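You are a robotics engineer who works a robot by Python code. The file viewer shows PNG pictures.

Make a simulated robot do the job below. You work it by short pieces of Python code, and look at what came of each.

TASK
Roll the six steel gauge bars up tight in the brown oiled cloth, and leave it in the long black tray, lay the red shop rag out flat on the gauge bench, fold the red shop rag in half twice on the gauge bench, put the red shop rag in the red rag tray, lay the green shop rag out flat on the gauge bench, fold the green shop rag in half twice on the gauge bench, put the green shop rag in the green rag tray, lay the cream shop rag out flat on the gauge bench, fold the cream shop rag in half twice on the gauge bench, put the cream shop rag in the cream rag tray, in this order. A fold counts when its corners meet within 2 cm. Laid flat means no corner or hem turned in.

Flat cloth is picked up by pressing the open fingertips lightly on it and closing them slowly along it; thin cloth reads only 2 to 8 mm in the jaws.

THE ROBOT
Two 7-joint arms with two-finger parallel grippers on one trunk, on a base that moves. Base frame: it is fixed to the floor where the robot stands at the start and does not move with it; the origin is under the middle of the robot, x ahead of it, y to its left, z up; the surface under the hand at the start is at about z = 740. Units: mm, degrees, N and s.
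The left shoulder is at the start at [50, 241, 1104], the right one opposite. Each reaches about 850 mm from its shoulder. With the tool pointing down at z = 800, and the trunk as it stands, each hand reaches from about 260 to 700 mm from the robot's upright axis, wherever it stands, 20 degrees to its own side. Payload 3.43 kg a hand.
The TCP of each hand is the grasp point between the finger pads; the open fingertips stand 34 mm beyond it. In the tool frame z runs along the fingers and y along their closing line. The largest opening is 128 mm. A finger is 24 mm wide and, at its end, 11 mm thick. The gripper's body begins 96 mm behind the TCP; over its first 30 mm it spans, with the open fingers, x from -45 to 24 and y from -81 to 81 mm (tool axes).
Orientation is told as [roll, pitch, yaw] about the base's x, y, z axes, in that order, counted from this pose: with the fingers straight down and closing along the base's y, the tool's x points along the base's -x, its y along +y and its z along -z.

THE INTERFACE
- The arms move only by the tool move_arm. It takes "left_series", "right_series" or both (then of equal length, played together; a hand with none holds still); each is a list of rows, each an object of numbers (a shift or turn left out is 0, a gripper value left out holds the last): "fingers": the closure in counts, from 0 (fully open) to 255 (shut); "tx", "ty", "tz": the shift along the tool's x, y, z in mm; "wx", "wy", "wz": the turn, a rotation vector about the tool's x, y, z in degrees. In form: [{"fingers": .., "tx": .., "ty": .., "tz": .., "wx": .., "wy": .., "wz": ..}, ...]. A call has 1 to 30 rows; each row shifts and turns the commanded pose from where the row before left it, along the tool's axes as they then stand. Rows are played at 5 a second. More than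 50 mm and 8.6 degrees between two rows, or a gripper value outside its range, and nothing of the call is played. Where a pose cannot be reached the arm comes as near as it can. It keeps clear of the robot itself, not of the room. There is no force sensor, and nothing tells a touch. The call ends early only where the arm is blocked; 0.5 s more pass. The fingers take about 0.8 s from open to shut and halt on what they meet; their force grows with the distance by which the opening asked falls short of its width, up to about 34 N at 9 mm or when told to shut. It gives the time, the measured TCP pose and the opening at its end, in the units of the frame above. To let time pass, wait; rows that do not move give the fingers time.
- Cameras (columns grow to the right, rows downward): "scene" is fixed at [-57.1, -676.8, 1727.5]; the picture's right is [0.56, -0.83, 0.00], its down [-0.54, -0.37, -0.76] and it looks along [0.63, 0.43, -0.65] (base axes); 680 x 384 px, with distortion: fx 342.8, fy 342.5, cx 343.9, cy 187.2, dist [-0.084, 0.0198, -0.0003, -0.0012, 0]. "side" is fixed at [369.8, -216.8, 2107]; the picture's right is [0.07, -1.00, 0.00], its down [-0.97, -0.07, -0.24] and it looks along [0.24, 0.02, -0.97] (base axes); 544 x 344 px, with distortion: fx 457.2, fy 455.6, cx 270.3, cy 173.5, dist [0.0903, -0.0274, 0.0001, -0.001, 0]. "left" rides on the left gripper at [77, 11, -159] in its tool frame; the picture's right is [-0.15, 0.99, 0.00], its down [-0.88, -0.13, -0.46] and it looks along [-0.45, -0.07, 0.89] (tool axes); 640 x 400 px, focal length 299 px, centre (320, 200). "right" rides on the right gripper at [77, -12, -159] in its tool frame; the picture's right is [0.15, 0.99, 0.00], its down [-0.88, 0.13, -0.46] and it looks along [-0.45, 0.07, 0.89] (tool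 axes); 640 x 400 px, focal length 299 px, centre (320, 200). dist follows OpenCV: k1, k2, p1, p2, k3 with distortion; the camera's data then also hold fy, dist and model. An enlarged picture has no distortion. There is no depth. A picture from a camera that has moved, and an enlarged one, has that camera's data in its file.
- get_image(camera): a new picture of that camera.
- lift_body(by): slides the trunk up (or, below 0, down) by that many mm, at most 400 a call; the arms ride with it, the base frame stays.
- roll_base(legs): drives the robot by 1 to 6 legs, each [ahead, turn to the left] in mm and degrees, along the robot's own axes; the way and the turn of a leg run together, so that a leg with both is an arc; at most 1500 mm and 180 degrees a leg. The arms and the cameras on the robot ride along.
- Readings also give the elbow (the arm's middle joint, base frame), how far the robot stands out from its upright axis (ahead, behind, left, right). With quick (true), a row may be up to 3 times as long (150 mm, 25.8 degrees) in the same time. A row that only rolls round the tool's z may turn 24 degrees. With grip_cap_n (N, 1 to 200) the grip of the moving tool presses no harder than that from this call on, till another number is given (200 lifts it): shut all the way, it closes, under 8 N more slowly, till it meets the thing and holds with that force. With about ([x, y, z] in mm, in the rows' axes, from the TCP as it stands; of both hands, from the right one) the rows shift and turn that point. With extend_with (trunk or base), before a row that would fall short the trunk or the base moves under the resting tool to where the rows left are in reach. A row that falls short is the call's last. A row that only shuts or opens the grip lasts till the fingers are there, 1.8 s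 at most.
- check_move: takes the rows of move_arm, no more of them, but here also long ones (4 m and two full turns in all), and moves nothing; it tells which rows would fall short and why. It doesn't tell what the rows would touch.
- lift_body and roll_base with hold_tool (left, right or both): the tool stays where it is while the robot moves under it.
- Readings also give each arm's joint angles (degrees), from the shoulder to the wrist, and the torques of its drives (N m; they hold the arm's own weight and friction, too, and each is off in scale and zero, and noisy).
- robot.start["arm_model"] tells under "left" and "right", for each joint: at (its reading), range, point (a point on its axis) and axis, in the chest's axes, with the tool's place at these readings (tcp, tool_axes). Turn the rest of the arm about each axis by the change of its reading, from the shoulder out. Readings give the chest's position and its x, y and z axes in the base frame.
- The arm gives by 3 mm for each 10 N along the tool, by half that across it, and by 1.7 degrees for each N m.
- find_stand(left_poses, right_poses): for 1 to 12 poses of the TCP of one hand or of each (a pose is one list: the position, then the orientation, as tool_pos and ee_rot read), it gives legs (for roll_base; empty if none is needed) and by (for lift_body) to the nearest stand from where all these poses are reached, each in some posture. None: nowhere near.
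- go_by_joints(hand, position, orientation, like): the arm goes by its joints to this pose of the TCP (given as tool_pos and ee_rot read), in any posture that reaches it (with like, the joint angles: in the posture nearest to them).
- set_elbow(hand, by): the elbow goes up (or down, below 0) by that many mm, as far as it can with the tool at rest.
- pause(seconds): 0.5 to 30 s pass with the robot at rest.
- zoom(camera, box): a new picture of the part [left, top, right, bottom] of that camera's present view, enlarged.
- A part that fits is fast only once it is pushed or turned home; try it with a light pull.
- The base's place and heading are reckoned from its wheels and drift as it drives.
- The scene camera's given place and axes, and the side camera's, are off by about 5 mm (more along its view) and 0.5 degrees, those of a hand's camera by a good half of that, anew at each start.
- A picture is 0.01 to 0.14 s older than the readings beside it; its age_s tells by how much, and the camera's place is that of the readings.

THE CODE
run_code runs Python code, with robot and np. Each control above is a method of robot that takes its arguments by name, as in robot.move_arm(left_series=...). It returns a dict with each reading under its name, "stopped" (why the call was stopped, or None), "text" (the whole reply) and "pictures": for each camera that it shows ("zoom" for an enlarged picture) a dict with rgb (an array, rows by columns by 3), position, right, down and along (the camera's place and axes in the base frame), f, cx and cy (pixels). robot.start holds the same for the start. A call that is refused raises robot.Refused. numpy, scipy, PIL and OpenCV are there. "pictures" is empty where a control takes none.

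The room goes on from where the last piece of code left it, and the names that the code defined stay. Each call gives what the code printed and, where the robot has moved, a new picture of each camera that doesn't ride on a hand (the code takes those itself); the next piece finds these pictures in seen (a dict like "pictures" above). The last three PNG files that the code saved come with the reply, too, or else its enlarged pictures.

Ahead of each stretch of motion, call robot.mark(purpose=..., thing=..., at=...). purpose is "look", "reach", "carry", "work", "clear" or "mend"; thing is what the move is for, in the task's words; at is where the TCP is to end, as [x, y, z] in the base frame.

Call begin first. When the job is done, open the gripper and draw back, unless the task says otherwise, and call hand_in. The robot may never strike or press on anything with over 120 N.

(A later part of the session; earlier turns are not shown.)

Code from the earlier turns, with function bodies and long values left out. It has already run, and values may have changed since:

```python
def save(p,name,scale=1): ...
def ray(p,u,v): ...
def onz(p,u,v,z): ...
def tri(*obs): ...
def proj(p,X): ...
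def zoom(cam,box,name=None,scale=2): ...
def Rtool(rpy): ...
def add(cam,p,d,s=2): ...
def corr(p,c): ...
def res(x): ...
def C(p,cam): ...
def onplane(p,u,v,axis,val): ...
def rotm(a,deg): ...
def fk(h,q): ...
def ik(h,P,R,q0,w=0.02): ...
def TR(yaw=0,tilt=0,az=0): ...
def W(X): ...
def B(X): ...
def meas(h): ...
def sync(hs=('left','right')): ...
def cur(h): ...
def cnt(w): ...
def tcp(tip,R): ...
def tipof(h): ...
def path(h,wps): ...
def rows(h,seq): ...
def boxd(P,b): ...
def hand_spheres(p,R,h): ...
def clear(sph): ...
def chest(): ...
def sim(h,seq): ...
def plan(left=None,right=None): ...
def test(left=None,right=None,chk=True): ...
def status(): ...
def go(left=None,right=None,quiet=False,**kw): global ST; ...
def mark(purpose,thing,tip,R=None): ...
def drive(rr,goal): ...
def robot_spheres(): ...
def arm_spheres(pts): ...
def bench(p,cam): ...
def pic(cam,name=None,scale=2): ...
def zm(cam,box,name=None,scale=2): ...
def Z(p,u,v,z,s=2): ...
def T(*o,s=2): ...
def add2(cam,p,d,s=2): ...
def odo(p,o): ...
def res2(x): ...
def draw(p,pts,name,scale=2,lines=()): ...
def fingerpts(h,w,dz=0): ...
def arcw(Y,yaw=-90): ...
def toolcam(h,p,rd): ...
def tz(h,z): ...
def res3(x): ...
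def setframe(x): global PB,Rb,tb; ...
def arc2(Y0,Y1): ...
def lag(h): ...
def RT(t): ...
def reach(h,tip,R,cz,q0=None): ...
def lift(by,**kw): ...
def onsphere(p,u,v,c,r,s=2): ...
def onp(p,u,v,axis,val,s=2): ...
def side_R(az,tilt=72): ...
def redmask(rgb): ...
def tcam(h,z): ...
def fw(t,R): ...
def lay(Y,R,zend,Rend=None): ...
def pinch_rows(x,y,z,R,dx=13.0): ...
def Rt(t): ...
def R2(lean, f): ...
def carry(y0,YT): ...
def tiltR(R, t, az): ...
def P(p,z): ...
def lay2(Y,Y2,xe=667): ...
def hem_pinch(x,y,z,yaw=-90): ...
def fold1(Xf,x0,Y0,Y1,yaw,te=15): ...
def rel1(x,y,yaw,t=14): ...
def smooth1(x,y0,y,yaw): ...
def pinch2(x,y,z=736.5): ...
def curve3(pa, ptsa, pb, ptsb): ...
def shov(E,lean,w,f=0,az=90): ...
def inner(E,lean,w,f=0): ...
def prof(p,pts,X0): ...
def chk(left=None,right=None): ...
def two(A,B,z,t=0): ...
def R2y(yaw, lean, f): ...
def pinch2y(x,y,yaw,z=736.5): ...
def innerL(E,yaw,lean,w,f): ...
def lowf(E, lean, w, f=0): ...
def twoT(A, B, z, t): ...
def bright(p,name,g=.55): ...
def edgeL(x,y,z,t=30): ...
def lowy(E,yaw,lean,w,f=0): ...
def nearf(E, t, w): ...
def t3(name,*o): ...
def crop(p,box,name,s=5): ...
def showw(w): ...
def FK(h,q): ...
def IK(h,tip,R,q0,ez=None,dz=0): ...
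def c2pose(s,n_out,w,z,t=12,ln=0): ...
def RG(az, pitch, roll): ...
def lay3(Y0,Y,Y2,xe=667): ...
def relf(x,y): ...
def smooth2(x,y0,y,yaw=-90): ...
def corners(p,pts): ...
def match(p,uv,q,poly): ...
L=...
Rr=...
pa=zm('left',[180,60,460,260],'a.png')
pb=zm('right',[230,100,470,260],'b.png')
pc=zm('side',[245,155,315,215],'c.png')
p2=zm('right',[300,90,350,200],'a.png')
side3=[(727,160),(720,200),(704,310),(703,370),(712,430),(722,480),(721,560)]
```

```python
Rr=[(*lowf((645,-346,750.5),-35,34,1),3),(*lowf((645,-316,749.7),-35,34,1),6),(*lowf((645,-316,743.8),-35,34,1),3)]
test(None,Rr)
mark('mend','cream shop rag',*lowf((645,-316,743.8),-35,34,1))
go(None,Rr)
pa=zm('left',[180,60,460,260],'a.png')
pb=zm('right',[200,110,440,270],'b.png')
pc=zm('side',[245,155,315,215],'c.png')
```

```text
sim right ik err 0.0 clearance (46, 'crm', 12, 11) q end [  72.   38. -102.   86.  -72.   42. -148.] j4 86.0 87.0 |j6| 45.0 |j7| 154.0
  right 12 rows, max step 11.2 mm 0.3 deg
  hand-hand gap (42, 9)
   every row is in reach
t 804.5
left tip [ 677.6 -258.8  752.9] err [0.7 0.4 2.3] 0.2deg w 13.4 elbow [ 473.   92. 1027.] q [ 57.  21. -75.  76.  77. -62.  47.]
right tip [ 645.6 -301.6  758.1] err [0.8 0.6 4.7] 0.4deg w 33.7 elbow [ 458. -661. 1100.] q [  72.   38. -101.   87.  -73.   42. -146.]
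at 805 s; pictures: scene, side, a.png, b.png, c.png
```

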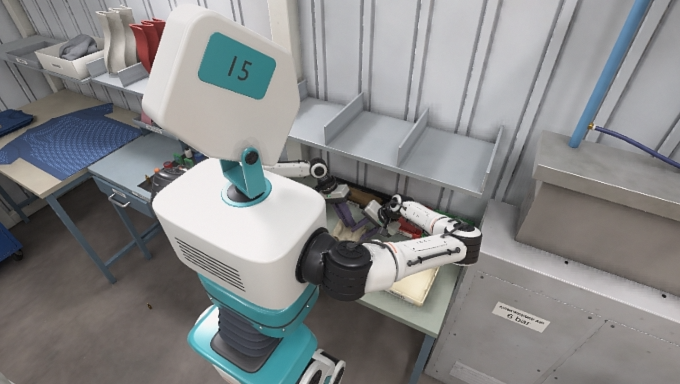

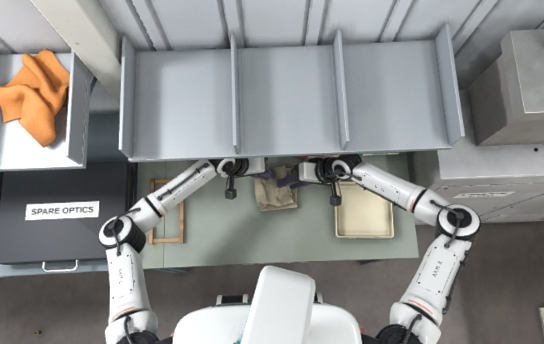

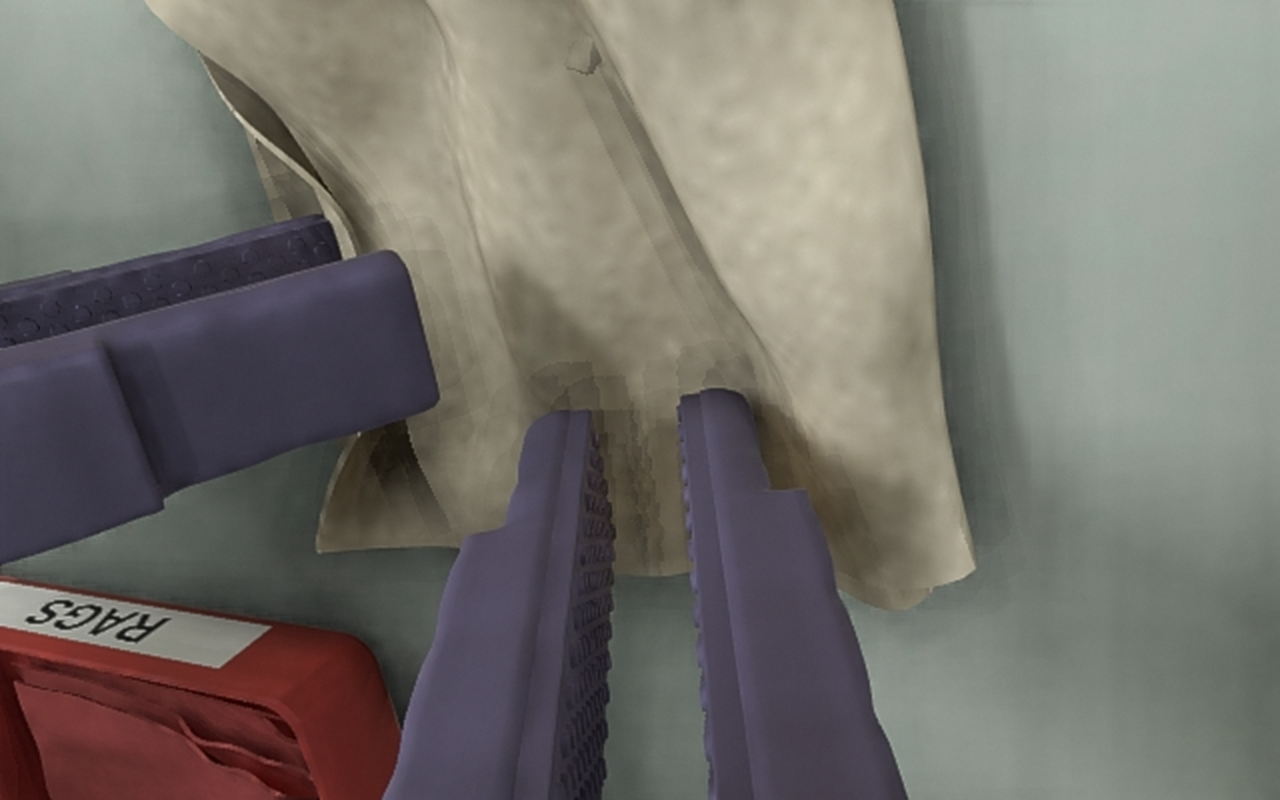

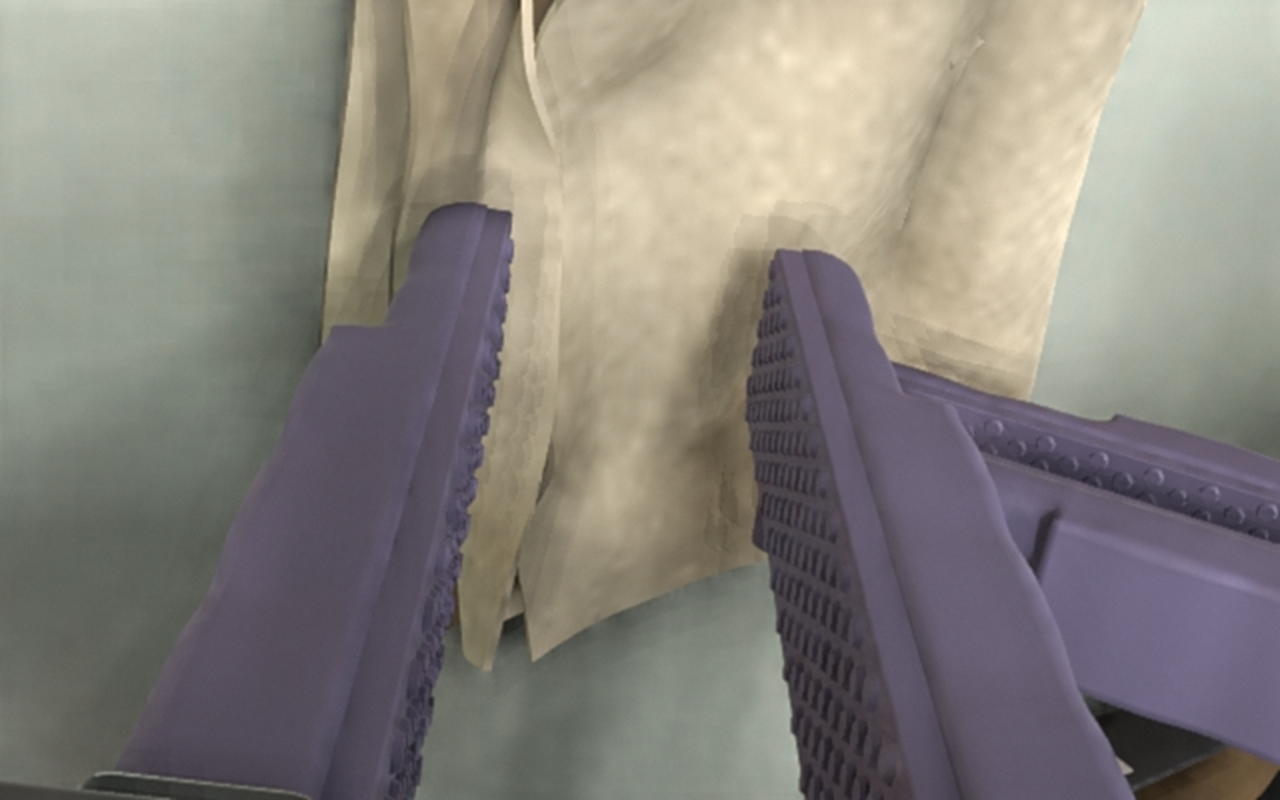

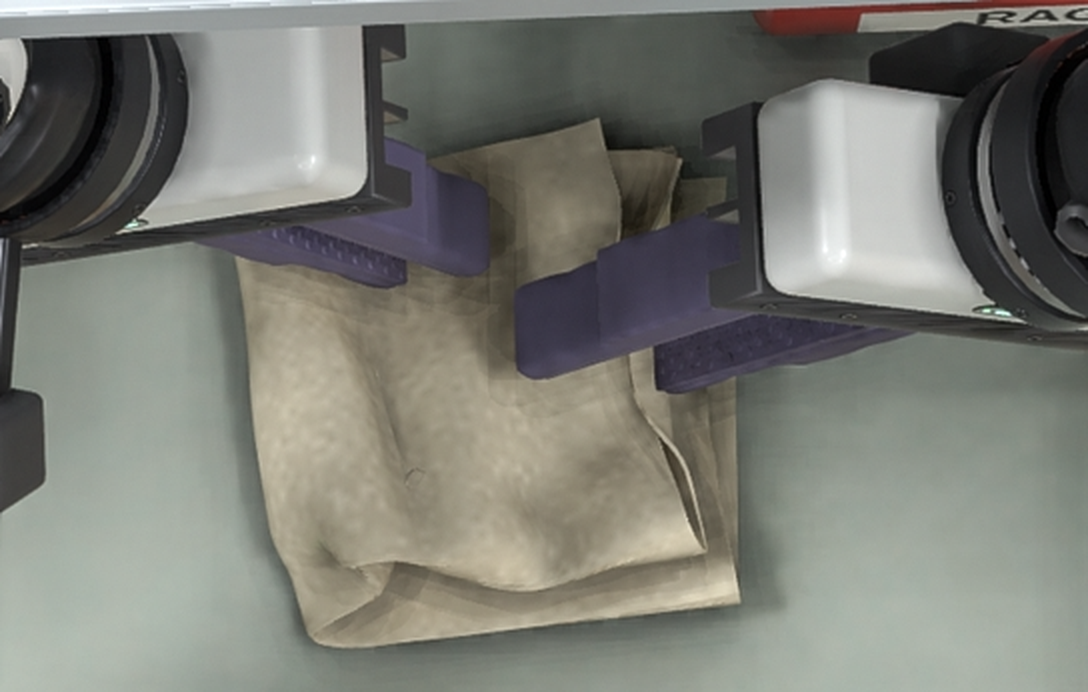

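```python
L=[(*innerL((677,-254.5,748.8),0,28,14,2),1),(None,None,5)]
Rr=[(None,None,1),(*lowf((643,-326,744.0),-35,34,1),5)]
go(L,Rr)
pa=zm('left',[180,60,460,260],'a.png')
pb=zm('right',[200,110,440,270],'b.png')
pc=zm('side',[245,155,315,215],'c.png')
```

```text
t 806.1
left tip [ 677.4 -258.8  752.9] err [0.4 1.8 0.9] 0.2deg w 14.0 elbow [ 473.   92. 1027.] q [ 58.  21. -75.  76.  77. -62.  47.]
right tip [ 644.9 -309.1  759.5] err [1.9 2.8 5.7] 0.5deg w 32.8 elbow [ 450. -666. 1103.] q [  72.   40. -101.   87.  -73.   42. -148.]
at 806 s; pictures: scene, side, a.png, b.png, c.png
```

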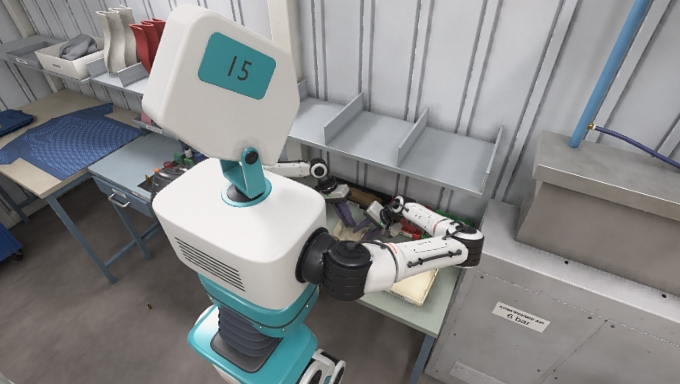

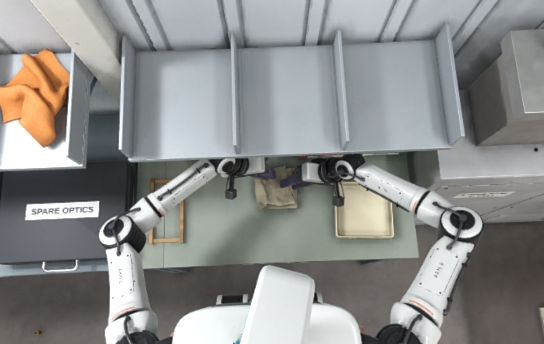

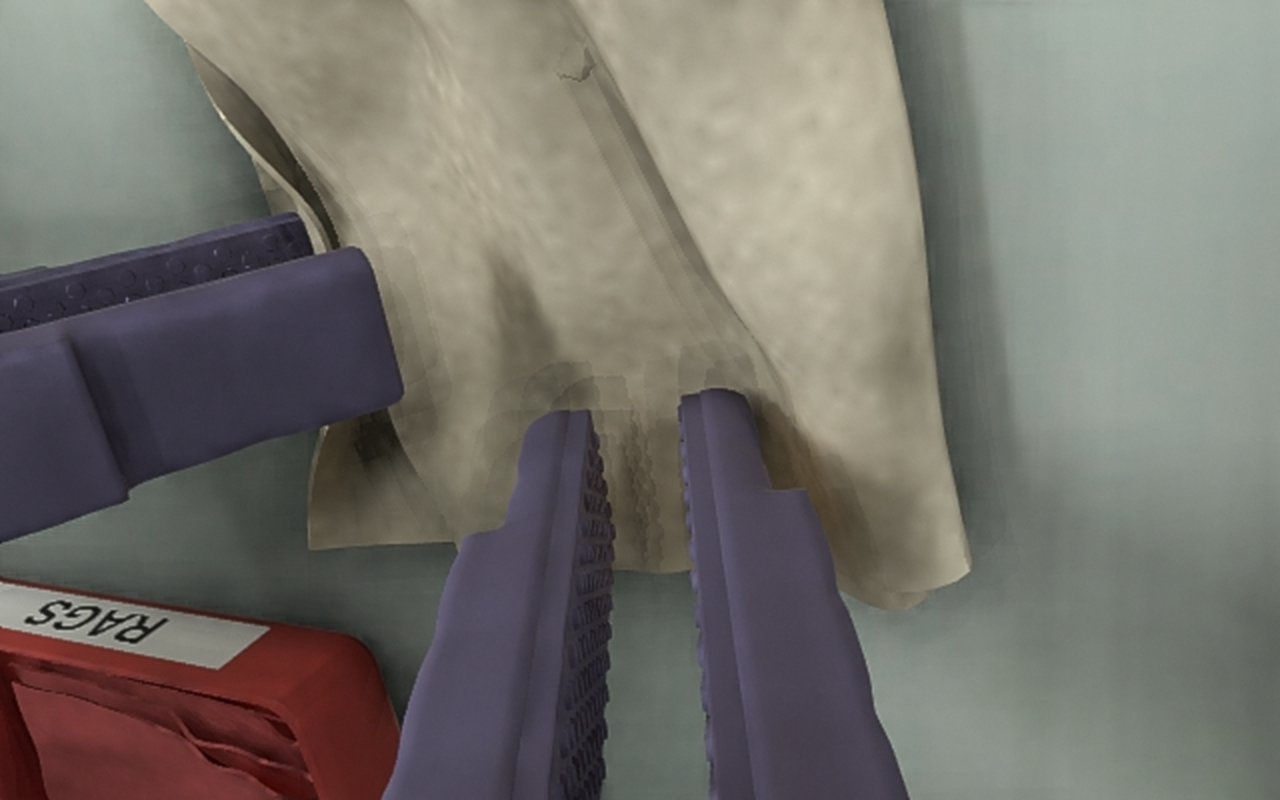

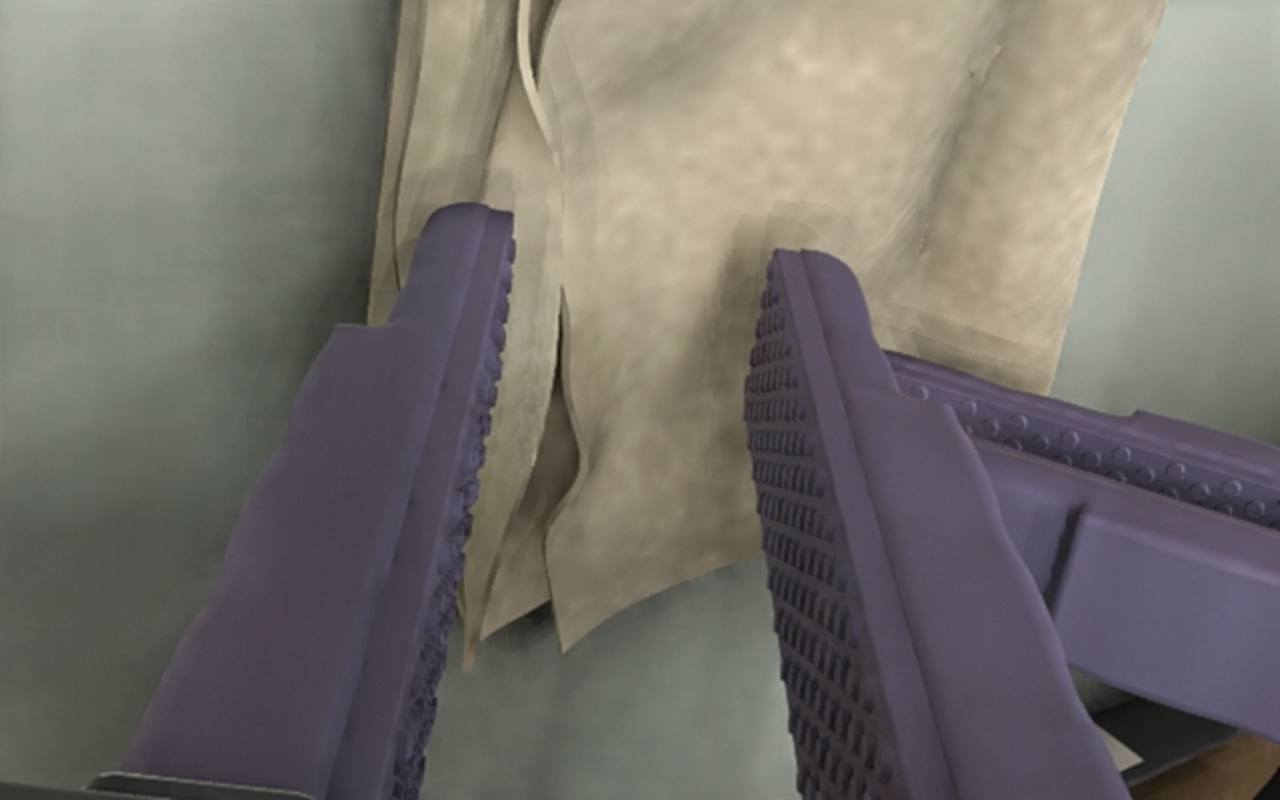

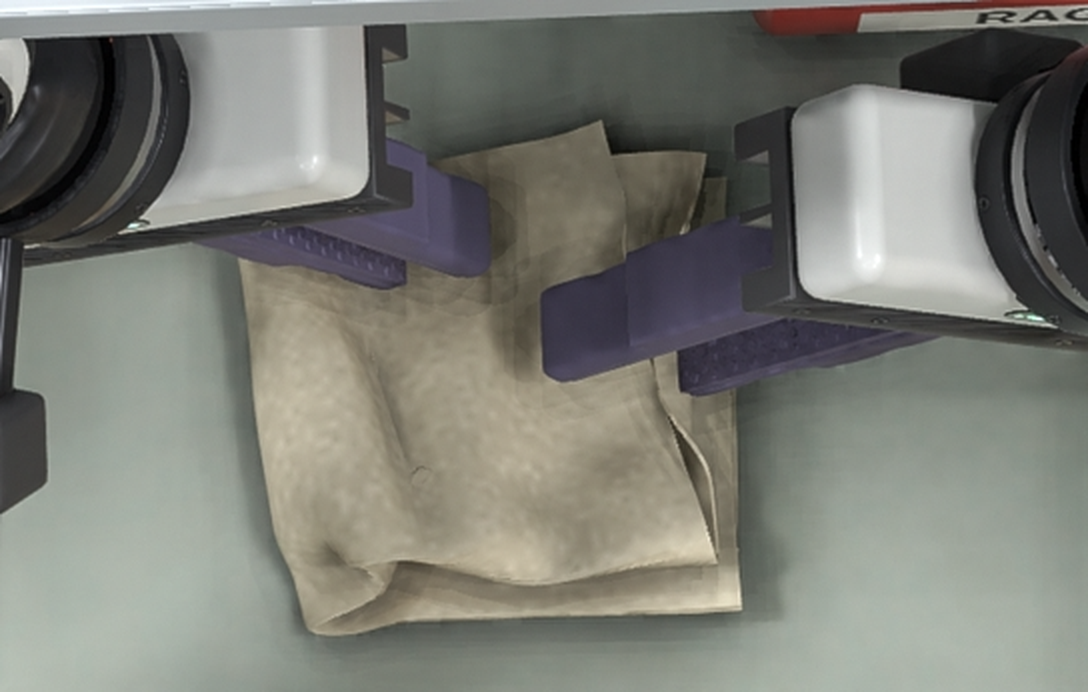

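```python
L=[(None,None,2),(*innerL((677,-256,764),0,30,14,2),3),(*innerL((688,-286,766),0,38,10,2),3,10)]
Rr=[(*lowf((643,-329,744.3),-35,34,1),2),(None,None,6)]
test(L,Rr)
go(L,Rr)
pa=zm('left',[180,60,460,260],'a.png')
pb=zm('right',[200,110,440,270],'b.png')
pc=zm('side',[245,155,315,215],'c.png')
```

```text
sim left ik err 0.0 clearance (54, 'shelf', 27, 4) q end [ 55.  20. -70.  72.  84. -58.  38.] j4 72.0 78.0 |j6| 62.0 |j7| 47.0
 sim right ik err 0.0 clearance (46, 'crm', 12, 0) q end [  71.   41. -101.   87.  -72.   43. -149.] j4 87.0 87.0 |j6| 43.0 |j7| 149.0
  left 8 rows, max step 12.4 mm 2.7 deg
  right 8 rows, max step 1.7 mm 0.0 deg
  hand-hand gap (52, 0)
   every row is in reach
t 808.2
left tip [ 687.4 -286.9  769.3] err [-0.6  2.8  0.4] 0.6deg w 9.9 elbow [ 470.   91. 1014.] q [ 55.  20. -70.  73.  83. -58.  39.]
right tip [ 644.1 -314.2  757.7] err [1.2 0.9 3.7] 0.2deg w 32.8 elbow [ 449. -667. 1099.] q [  72.   40. -101.   87.  -72.   43. -148.]
at 808 s; pictures: scene, side, a.png, b.png, c.png
```

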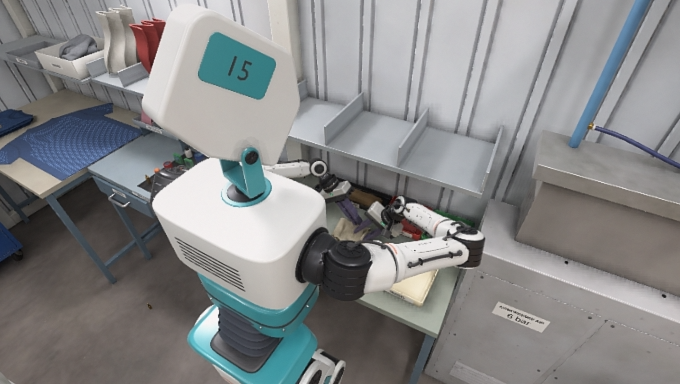

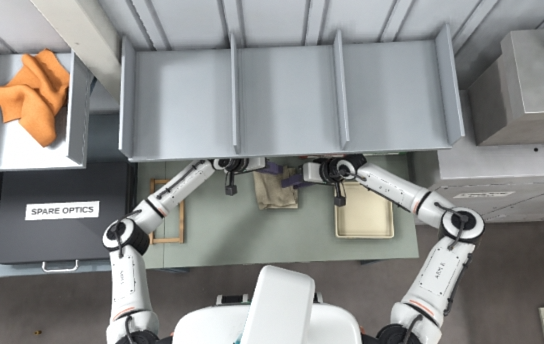

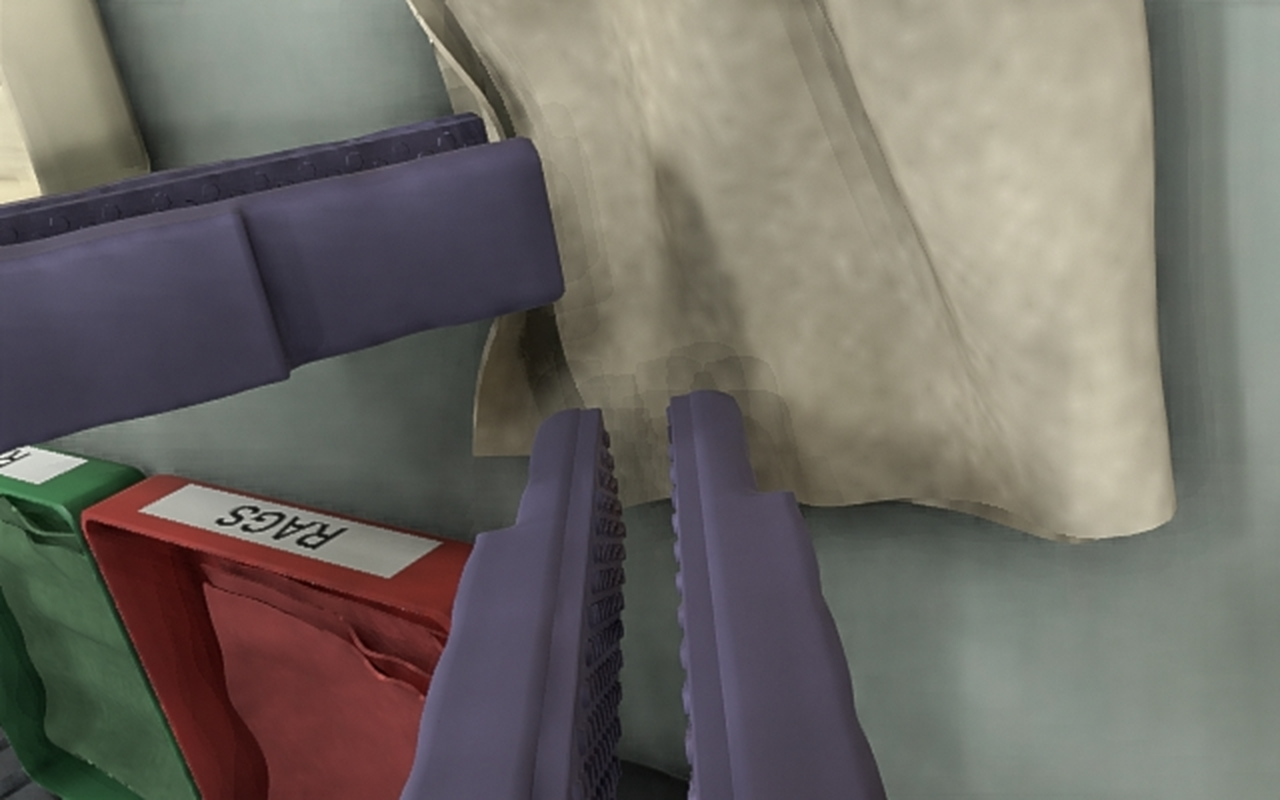

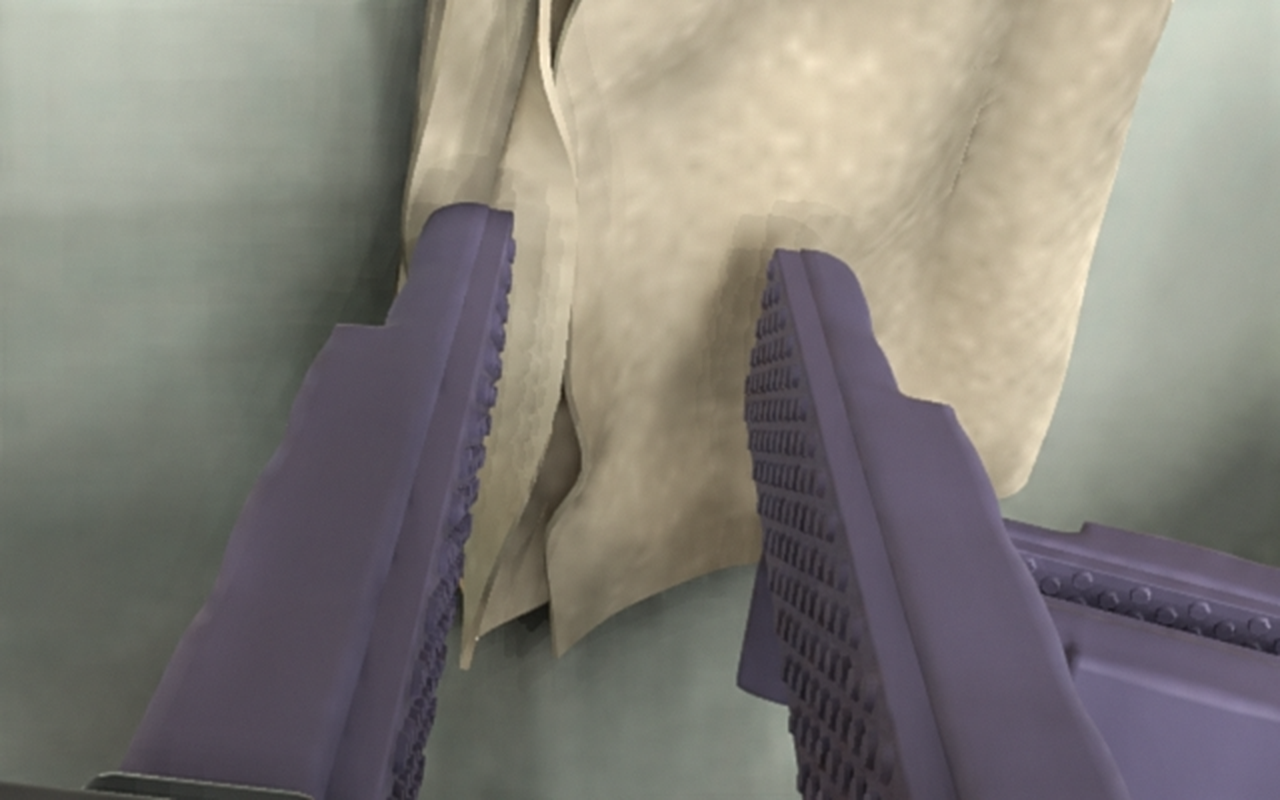

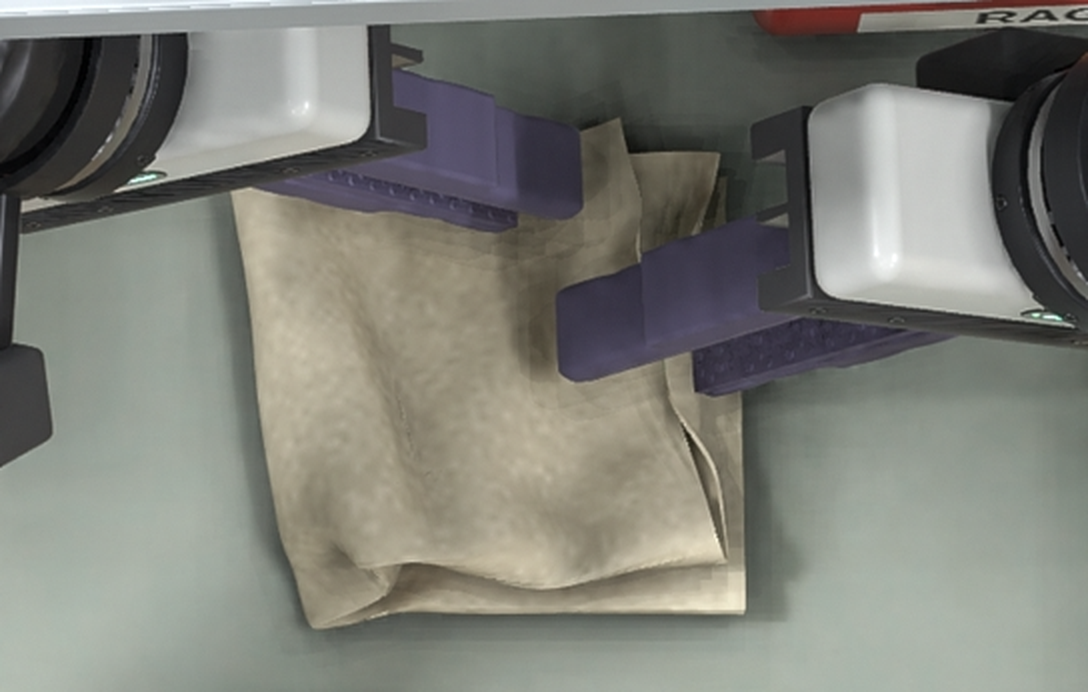

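```python
L=[(*innerL((686,-286,751.0),0,38,10,2),3),(*innerL((683,-298,751.0),0,38,10,2),4)]
test(L,None,chk=False)
go(L,None)
pa=zm('left',[180,60,460,260],'a.png')
pb=zm('right',[200,110,440,270],'b.png')
pc=zm('side',[245,155,315,215],'c.png')
```

```text
sim left ik err 0.0 clearance (66, 'bench', 13, 2) q end [ 53.  18. -70.  70.  83. -56.  38.] j4 70.0 71.0 |j6| 58.0 |j7| 38.0
  left 7 rows, max step 6.7 mm 0.0 deg
  hand-hand gap (38, 6)
t 809.9
left tip [ 683.2 -297.6  755.6] err [0.2 4.  1.8] 0.7deg w 9.9 elbow [ 468.   81. 1011.] q [ 54.  18. -72.  71.  83. -56.  39.]
right tip [ 644.1 -314.4  757.7] err [1.2 0.7 3.7] 0.2deg w 32.8 elbow [ 452. -666. 1100.] q [  72.   40. -101.   87.  -72.   43. -148.]
at 810 s; pictures: scene, side, a.png, b.png, c.png
```

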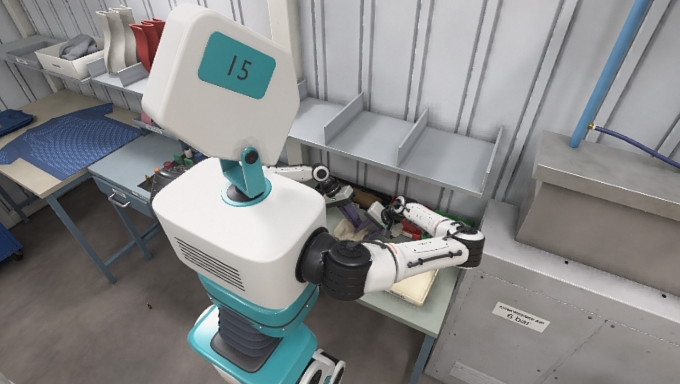

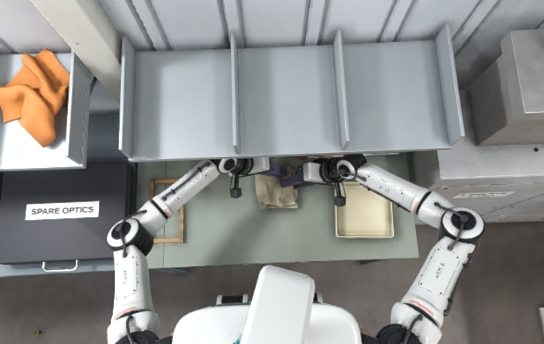

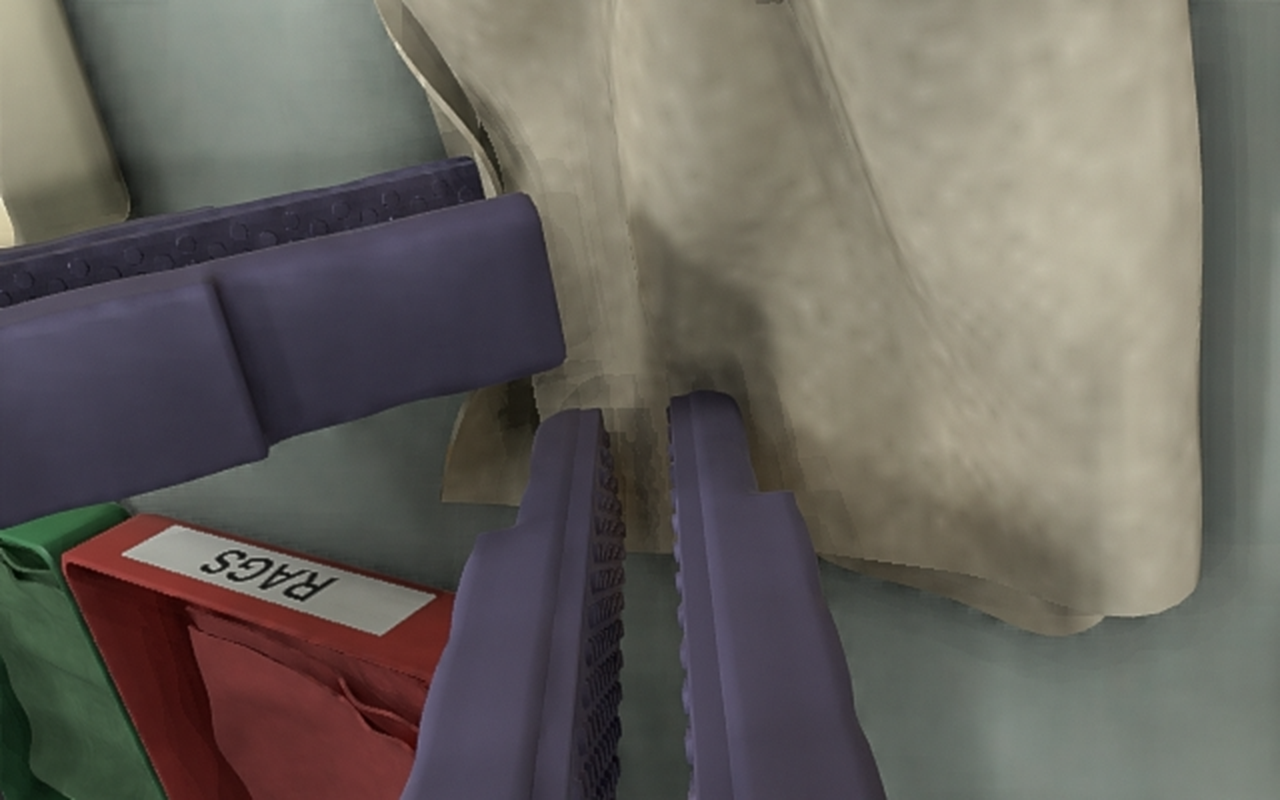

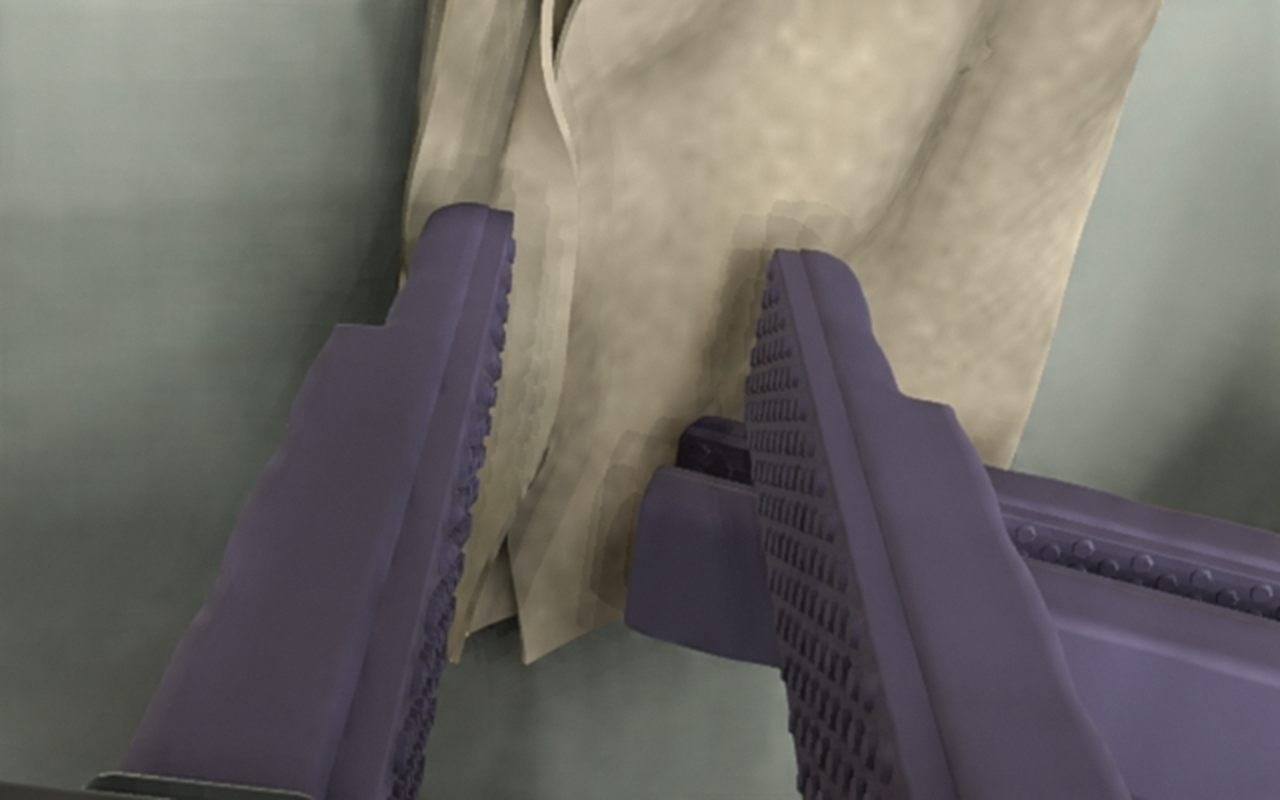

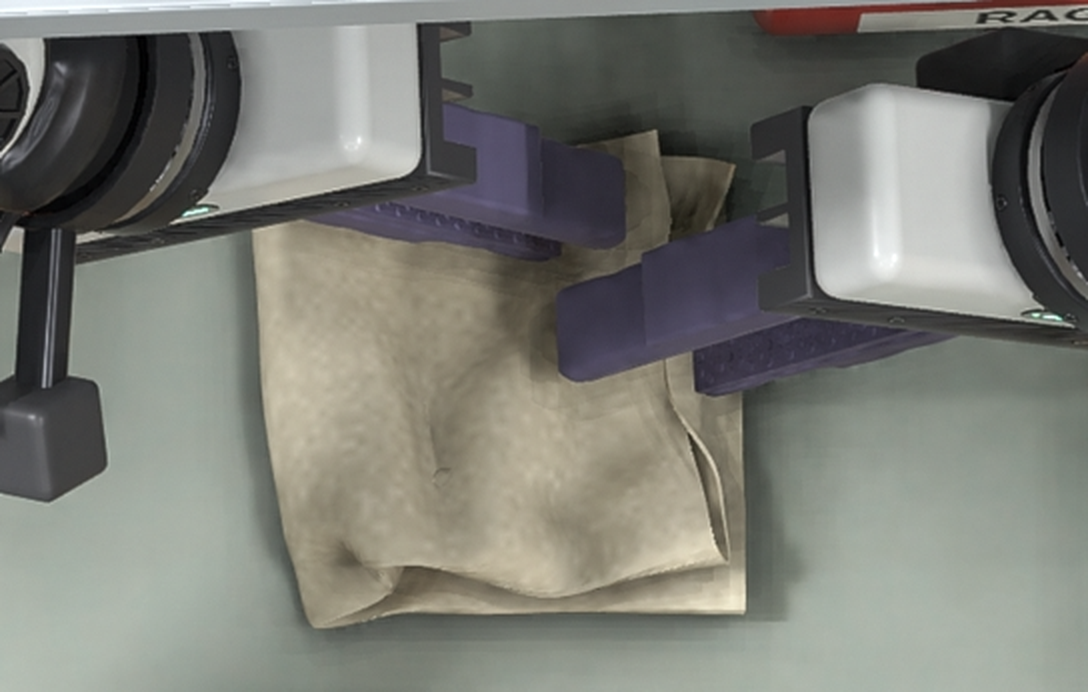

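```python
Rr=[(*lowf((643,-330,750),-35,34,1),2),(*lowf((643,-348,750.5),-35,34,1),4),(*lowf((652,-366,762),-35,34,2),3)]
go(None,Rr)
pa=zm('left',[180,60,460,260],'a.png')
pb=zm('right',[230,70,470,230],'b.png')
pc=zm('side',[245,155,315,215],'c.png')
```

```text
t 812.8
left tip [ 683.1 -298.1  755.6] err [0.2 3.6 1.7] 0.6deg w 9.8 elbow [ 468.   81. 1011.] q [ 54.  18. -72.  71.  83. -56.  39.]
right tip [ 653.7 -352.3  773.4] err [ 2.  -0.1  1.8] 0.4deg w 33.9 elbow [ 437. -689. 1109.] q [  72.   45.  -99.   88.  -71.   46. -153.]
at 813 s; pictures: scene, side, a.png, b.png, c.png
```

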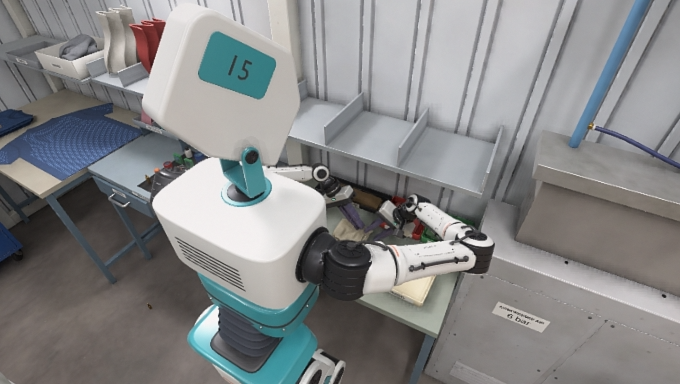

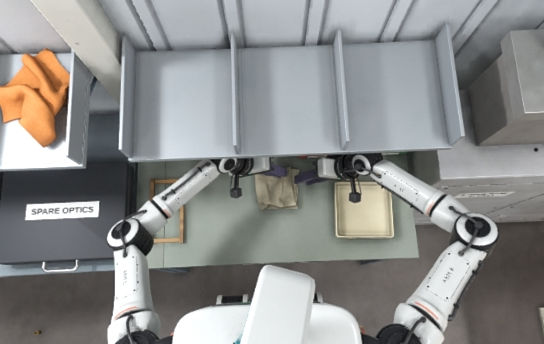

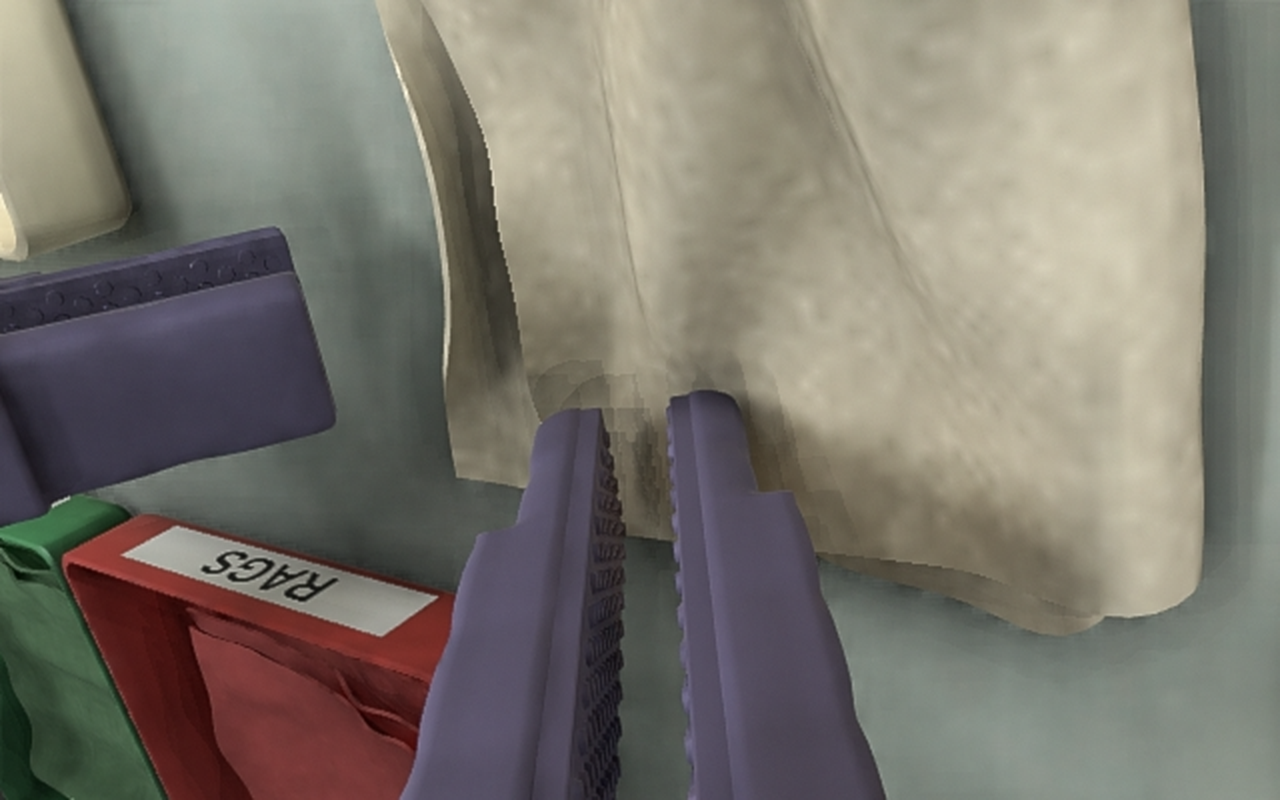

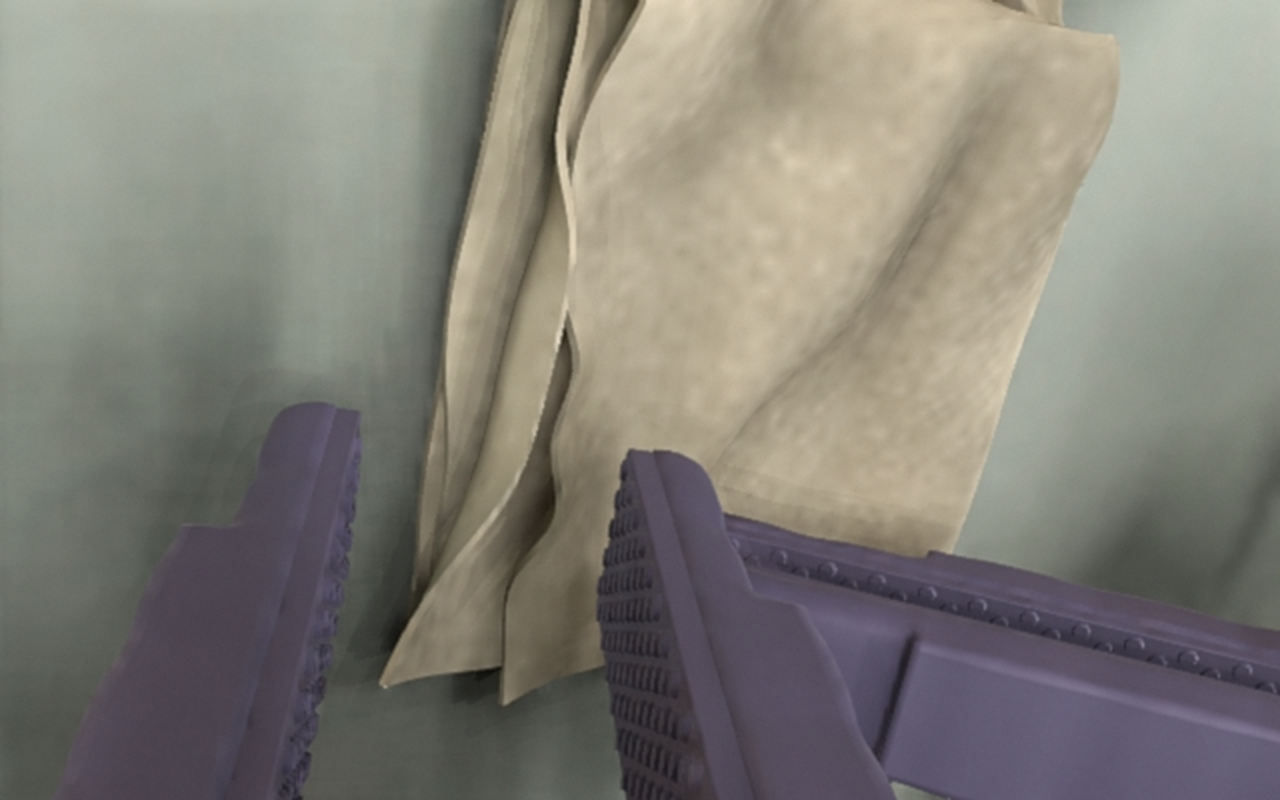

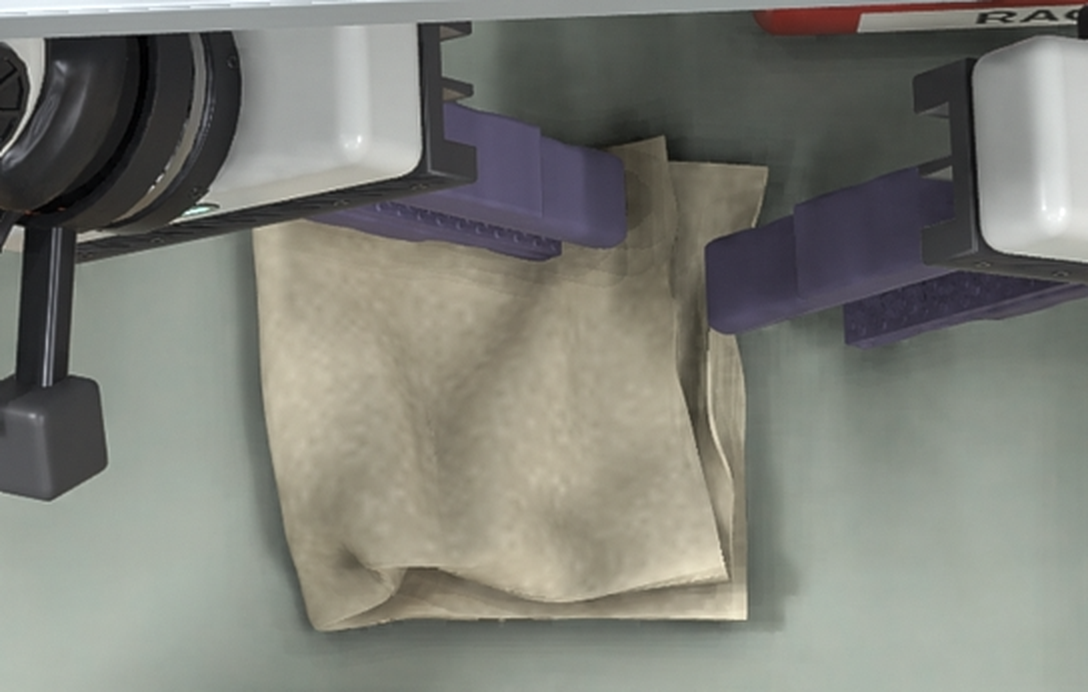

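```python
t3('c3',(pa,457,477),(pb,382,686));t3('c4',(pb,505,704),(pc,664,136))
L=[(*innerL((683,-298,753.2),0,38,10,2),1),(*innerL((680,-310,753.2),0,38,10,2),4)]
test(L,None,chk=False)
go(L,None)
pa=zm('left',[180,60,460,260],'a.png')
pb=zm('right',[230,70,470,230],'b.png')
pc=zm('side',[245,155,315,215],'c.png')
```

```text
c3 [ 693.2 -350.1  752.1] [0.1 0.1]
c4 [ 703.4 -323.5  751.6] [0.7 0.7]
 sim left ik err 0.0 clearance (68, 'bench', 13, 0) q end [ 54.  17. -72.  71.  83. -55.  40.] j4 71.0 71.0 |j6| 56.0 |j7| 40.0
  left 5 rows, max step 4.2 mm 0.0 deg
  hand-hand gap (66, 4)
t 814.2
left tip [ 679.7 -310.6  755.3] err [-0.2  3.1 -0.8] 0.6deg w 9.9 elbow [ 469.   73. 1010.] q [ 54.  17. -72.  71.  82. -56.  41.]
right tip [ 654.  -352.4  773.9] err [ 2.2 -0.1  2.3] 0.4deg w 33.9 elbow [ 437. -689. 1109.] q [  72.   46.  -99.   88.  -71.   46. -153.]
at 814 s; pictures: scene, side, a.png, b.png, c.png
```

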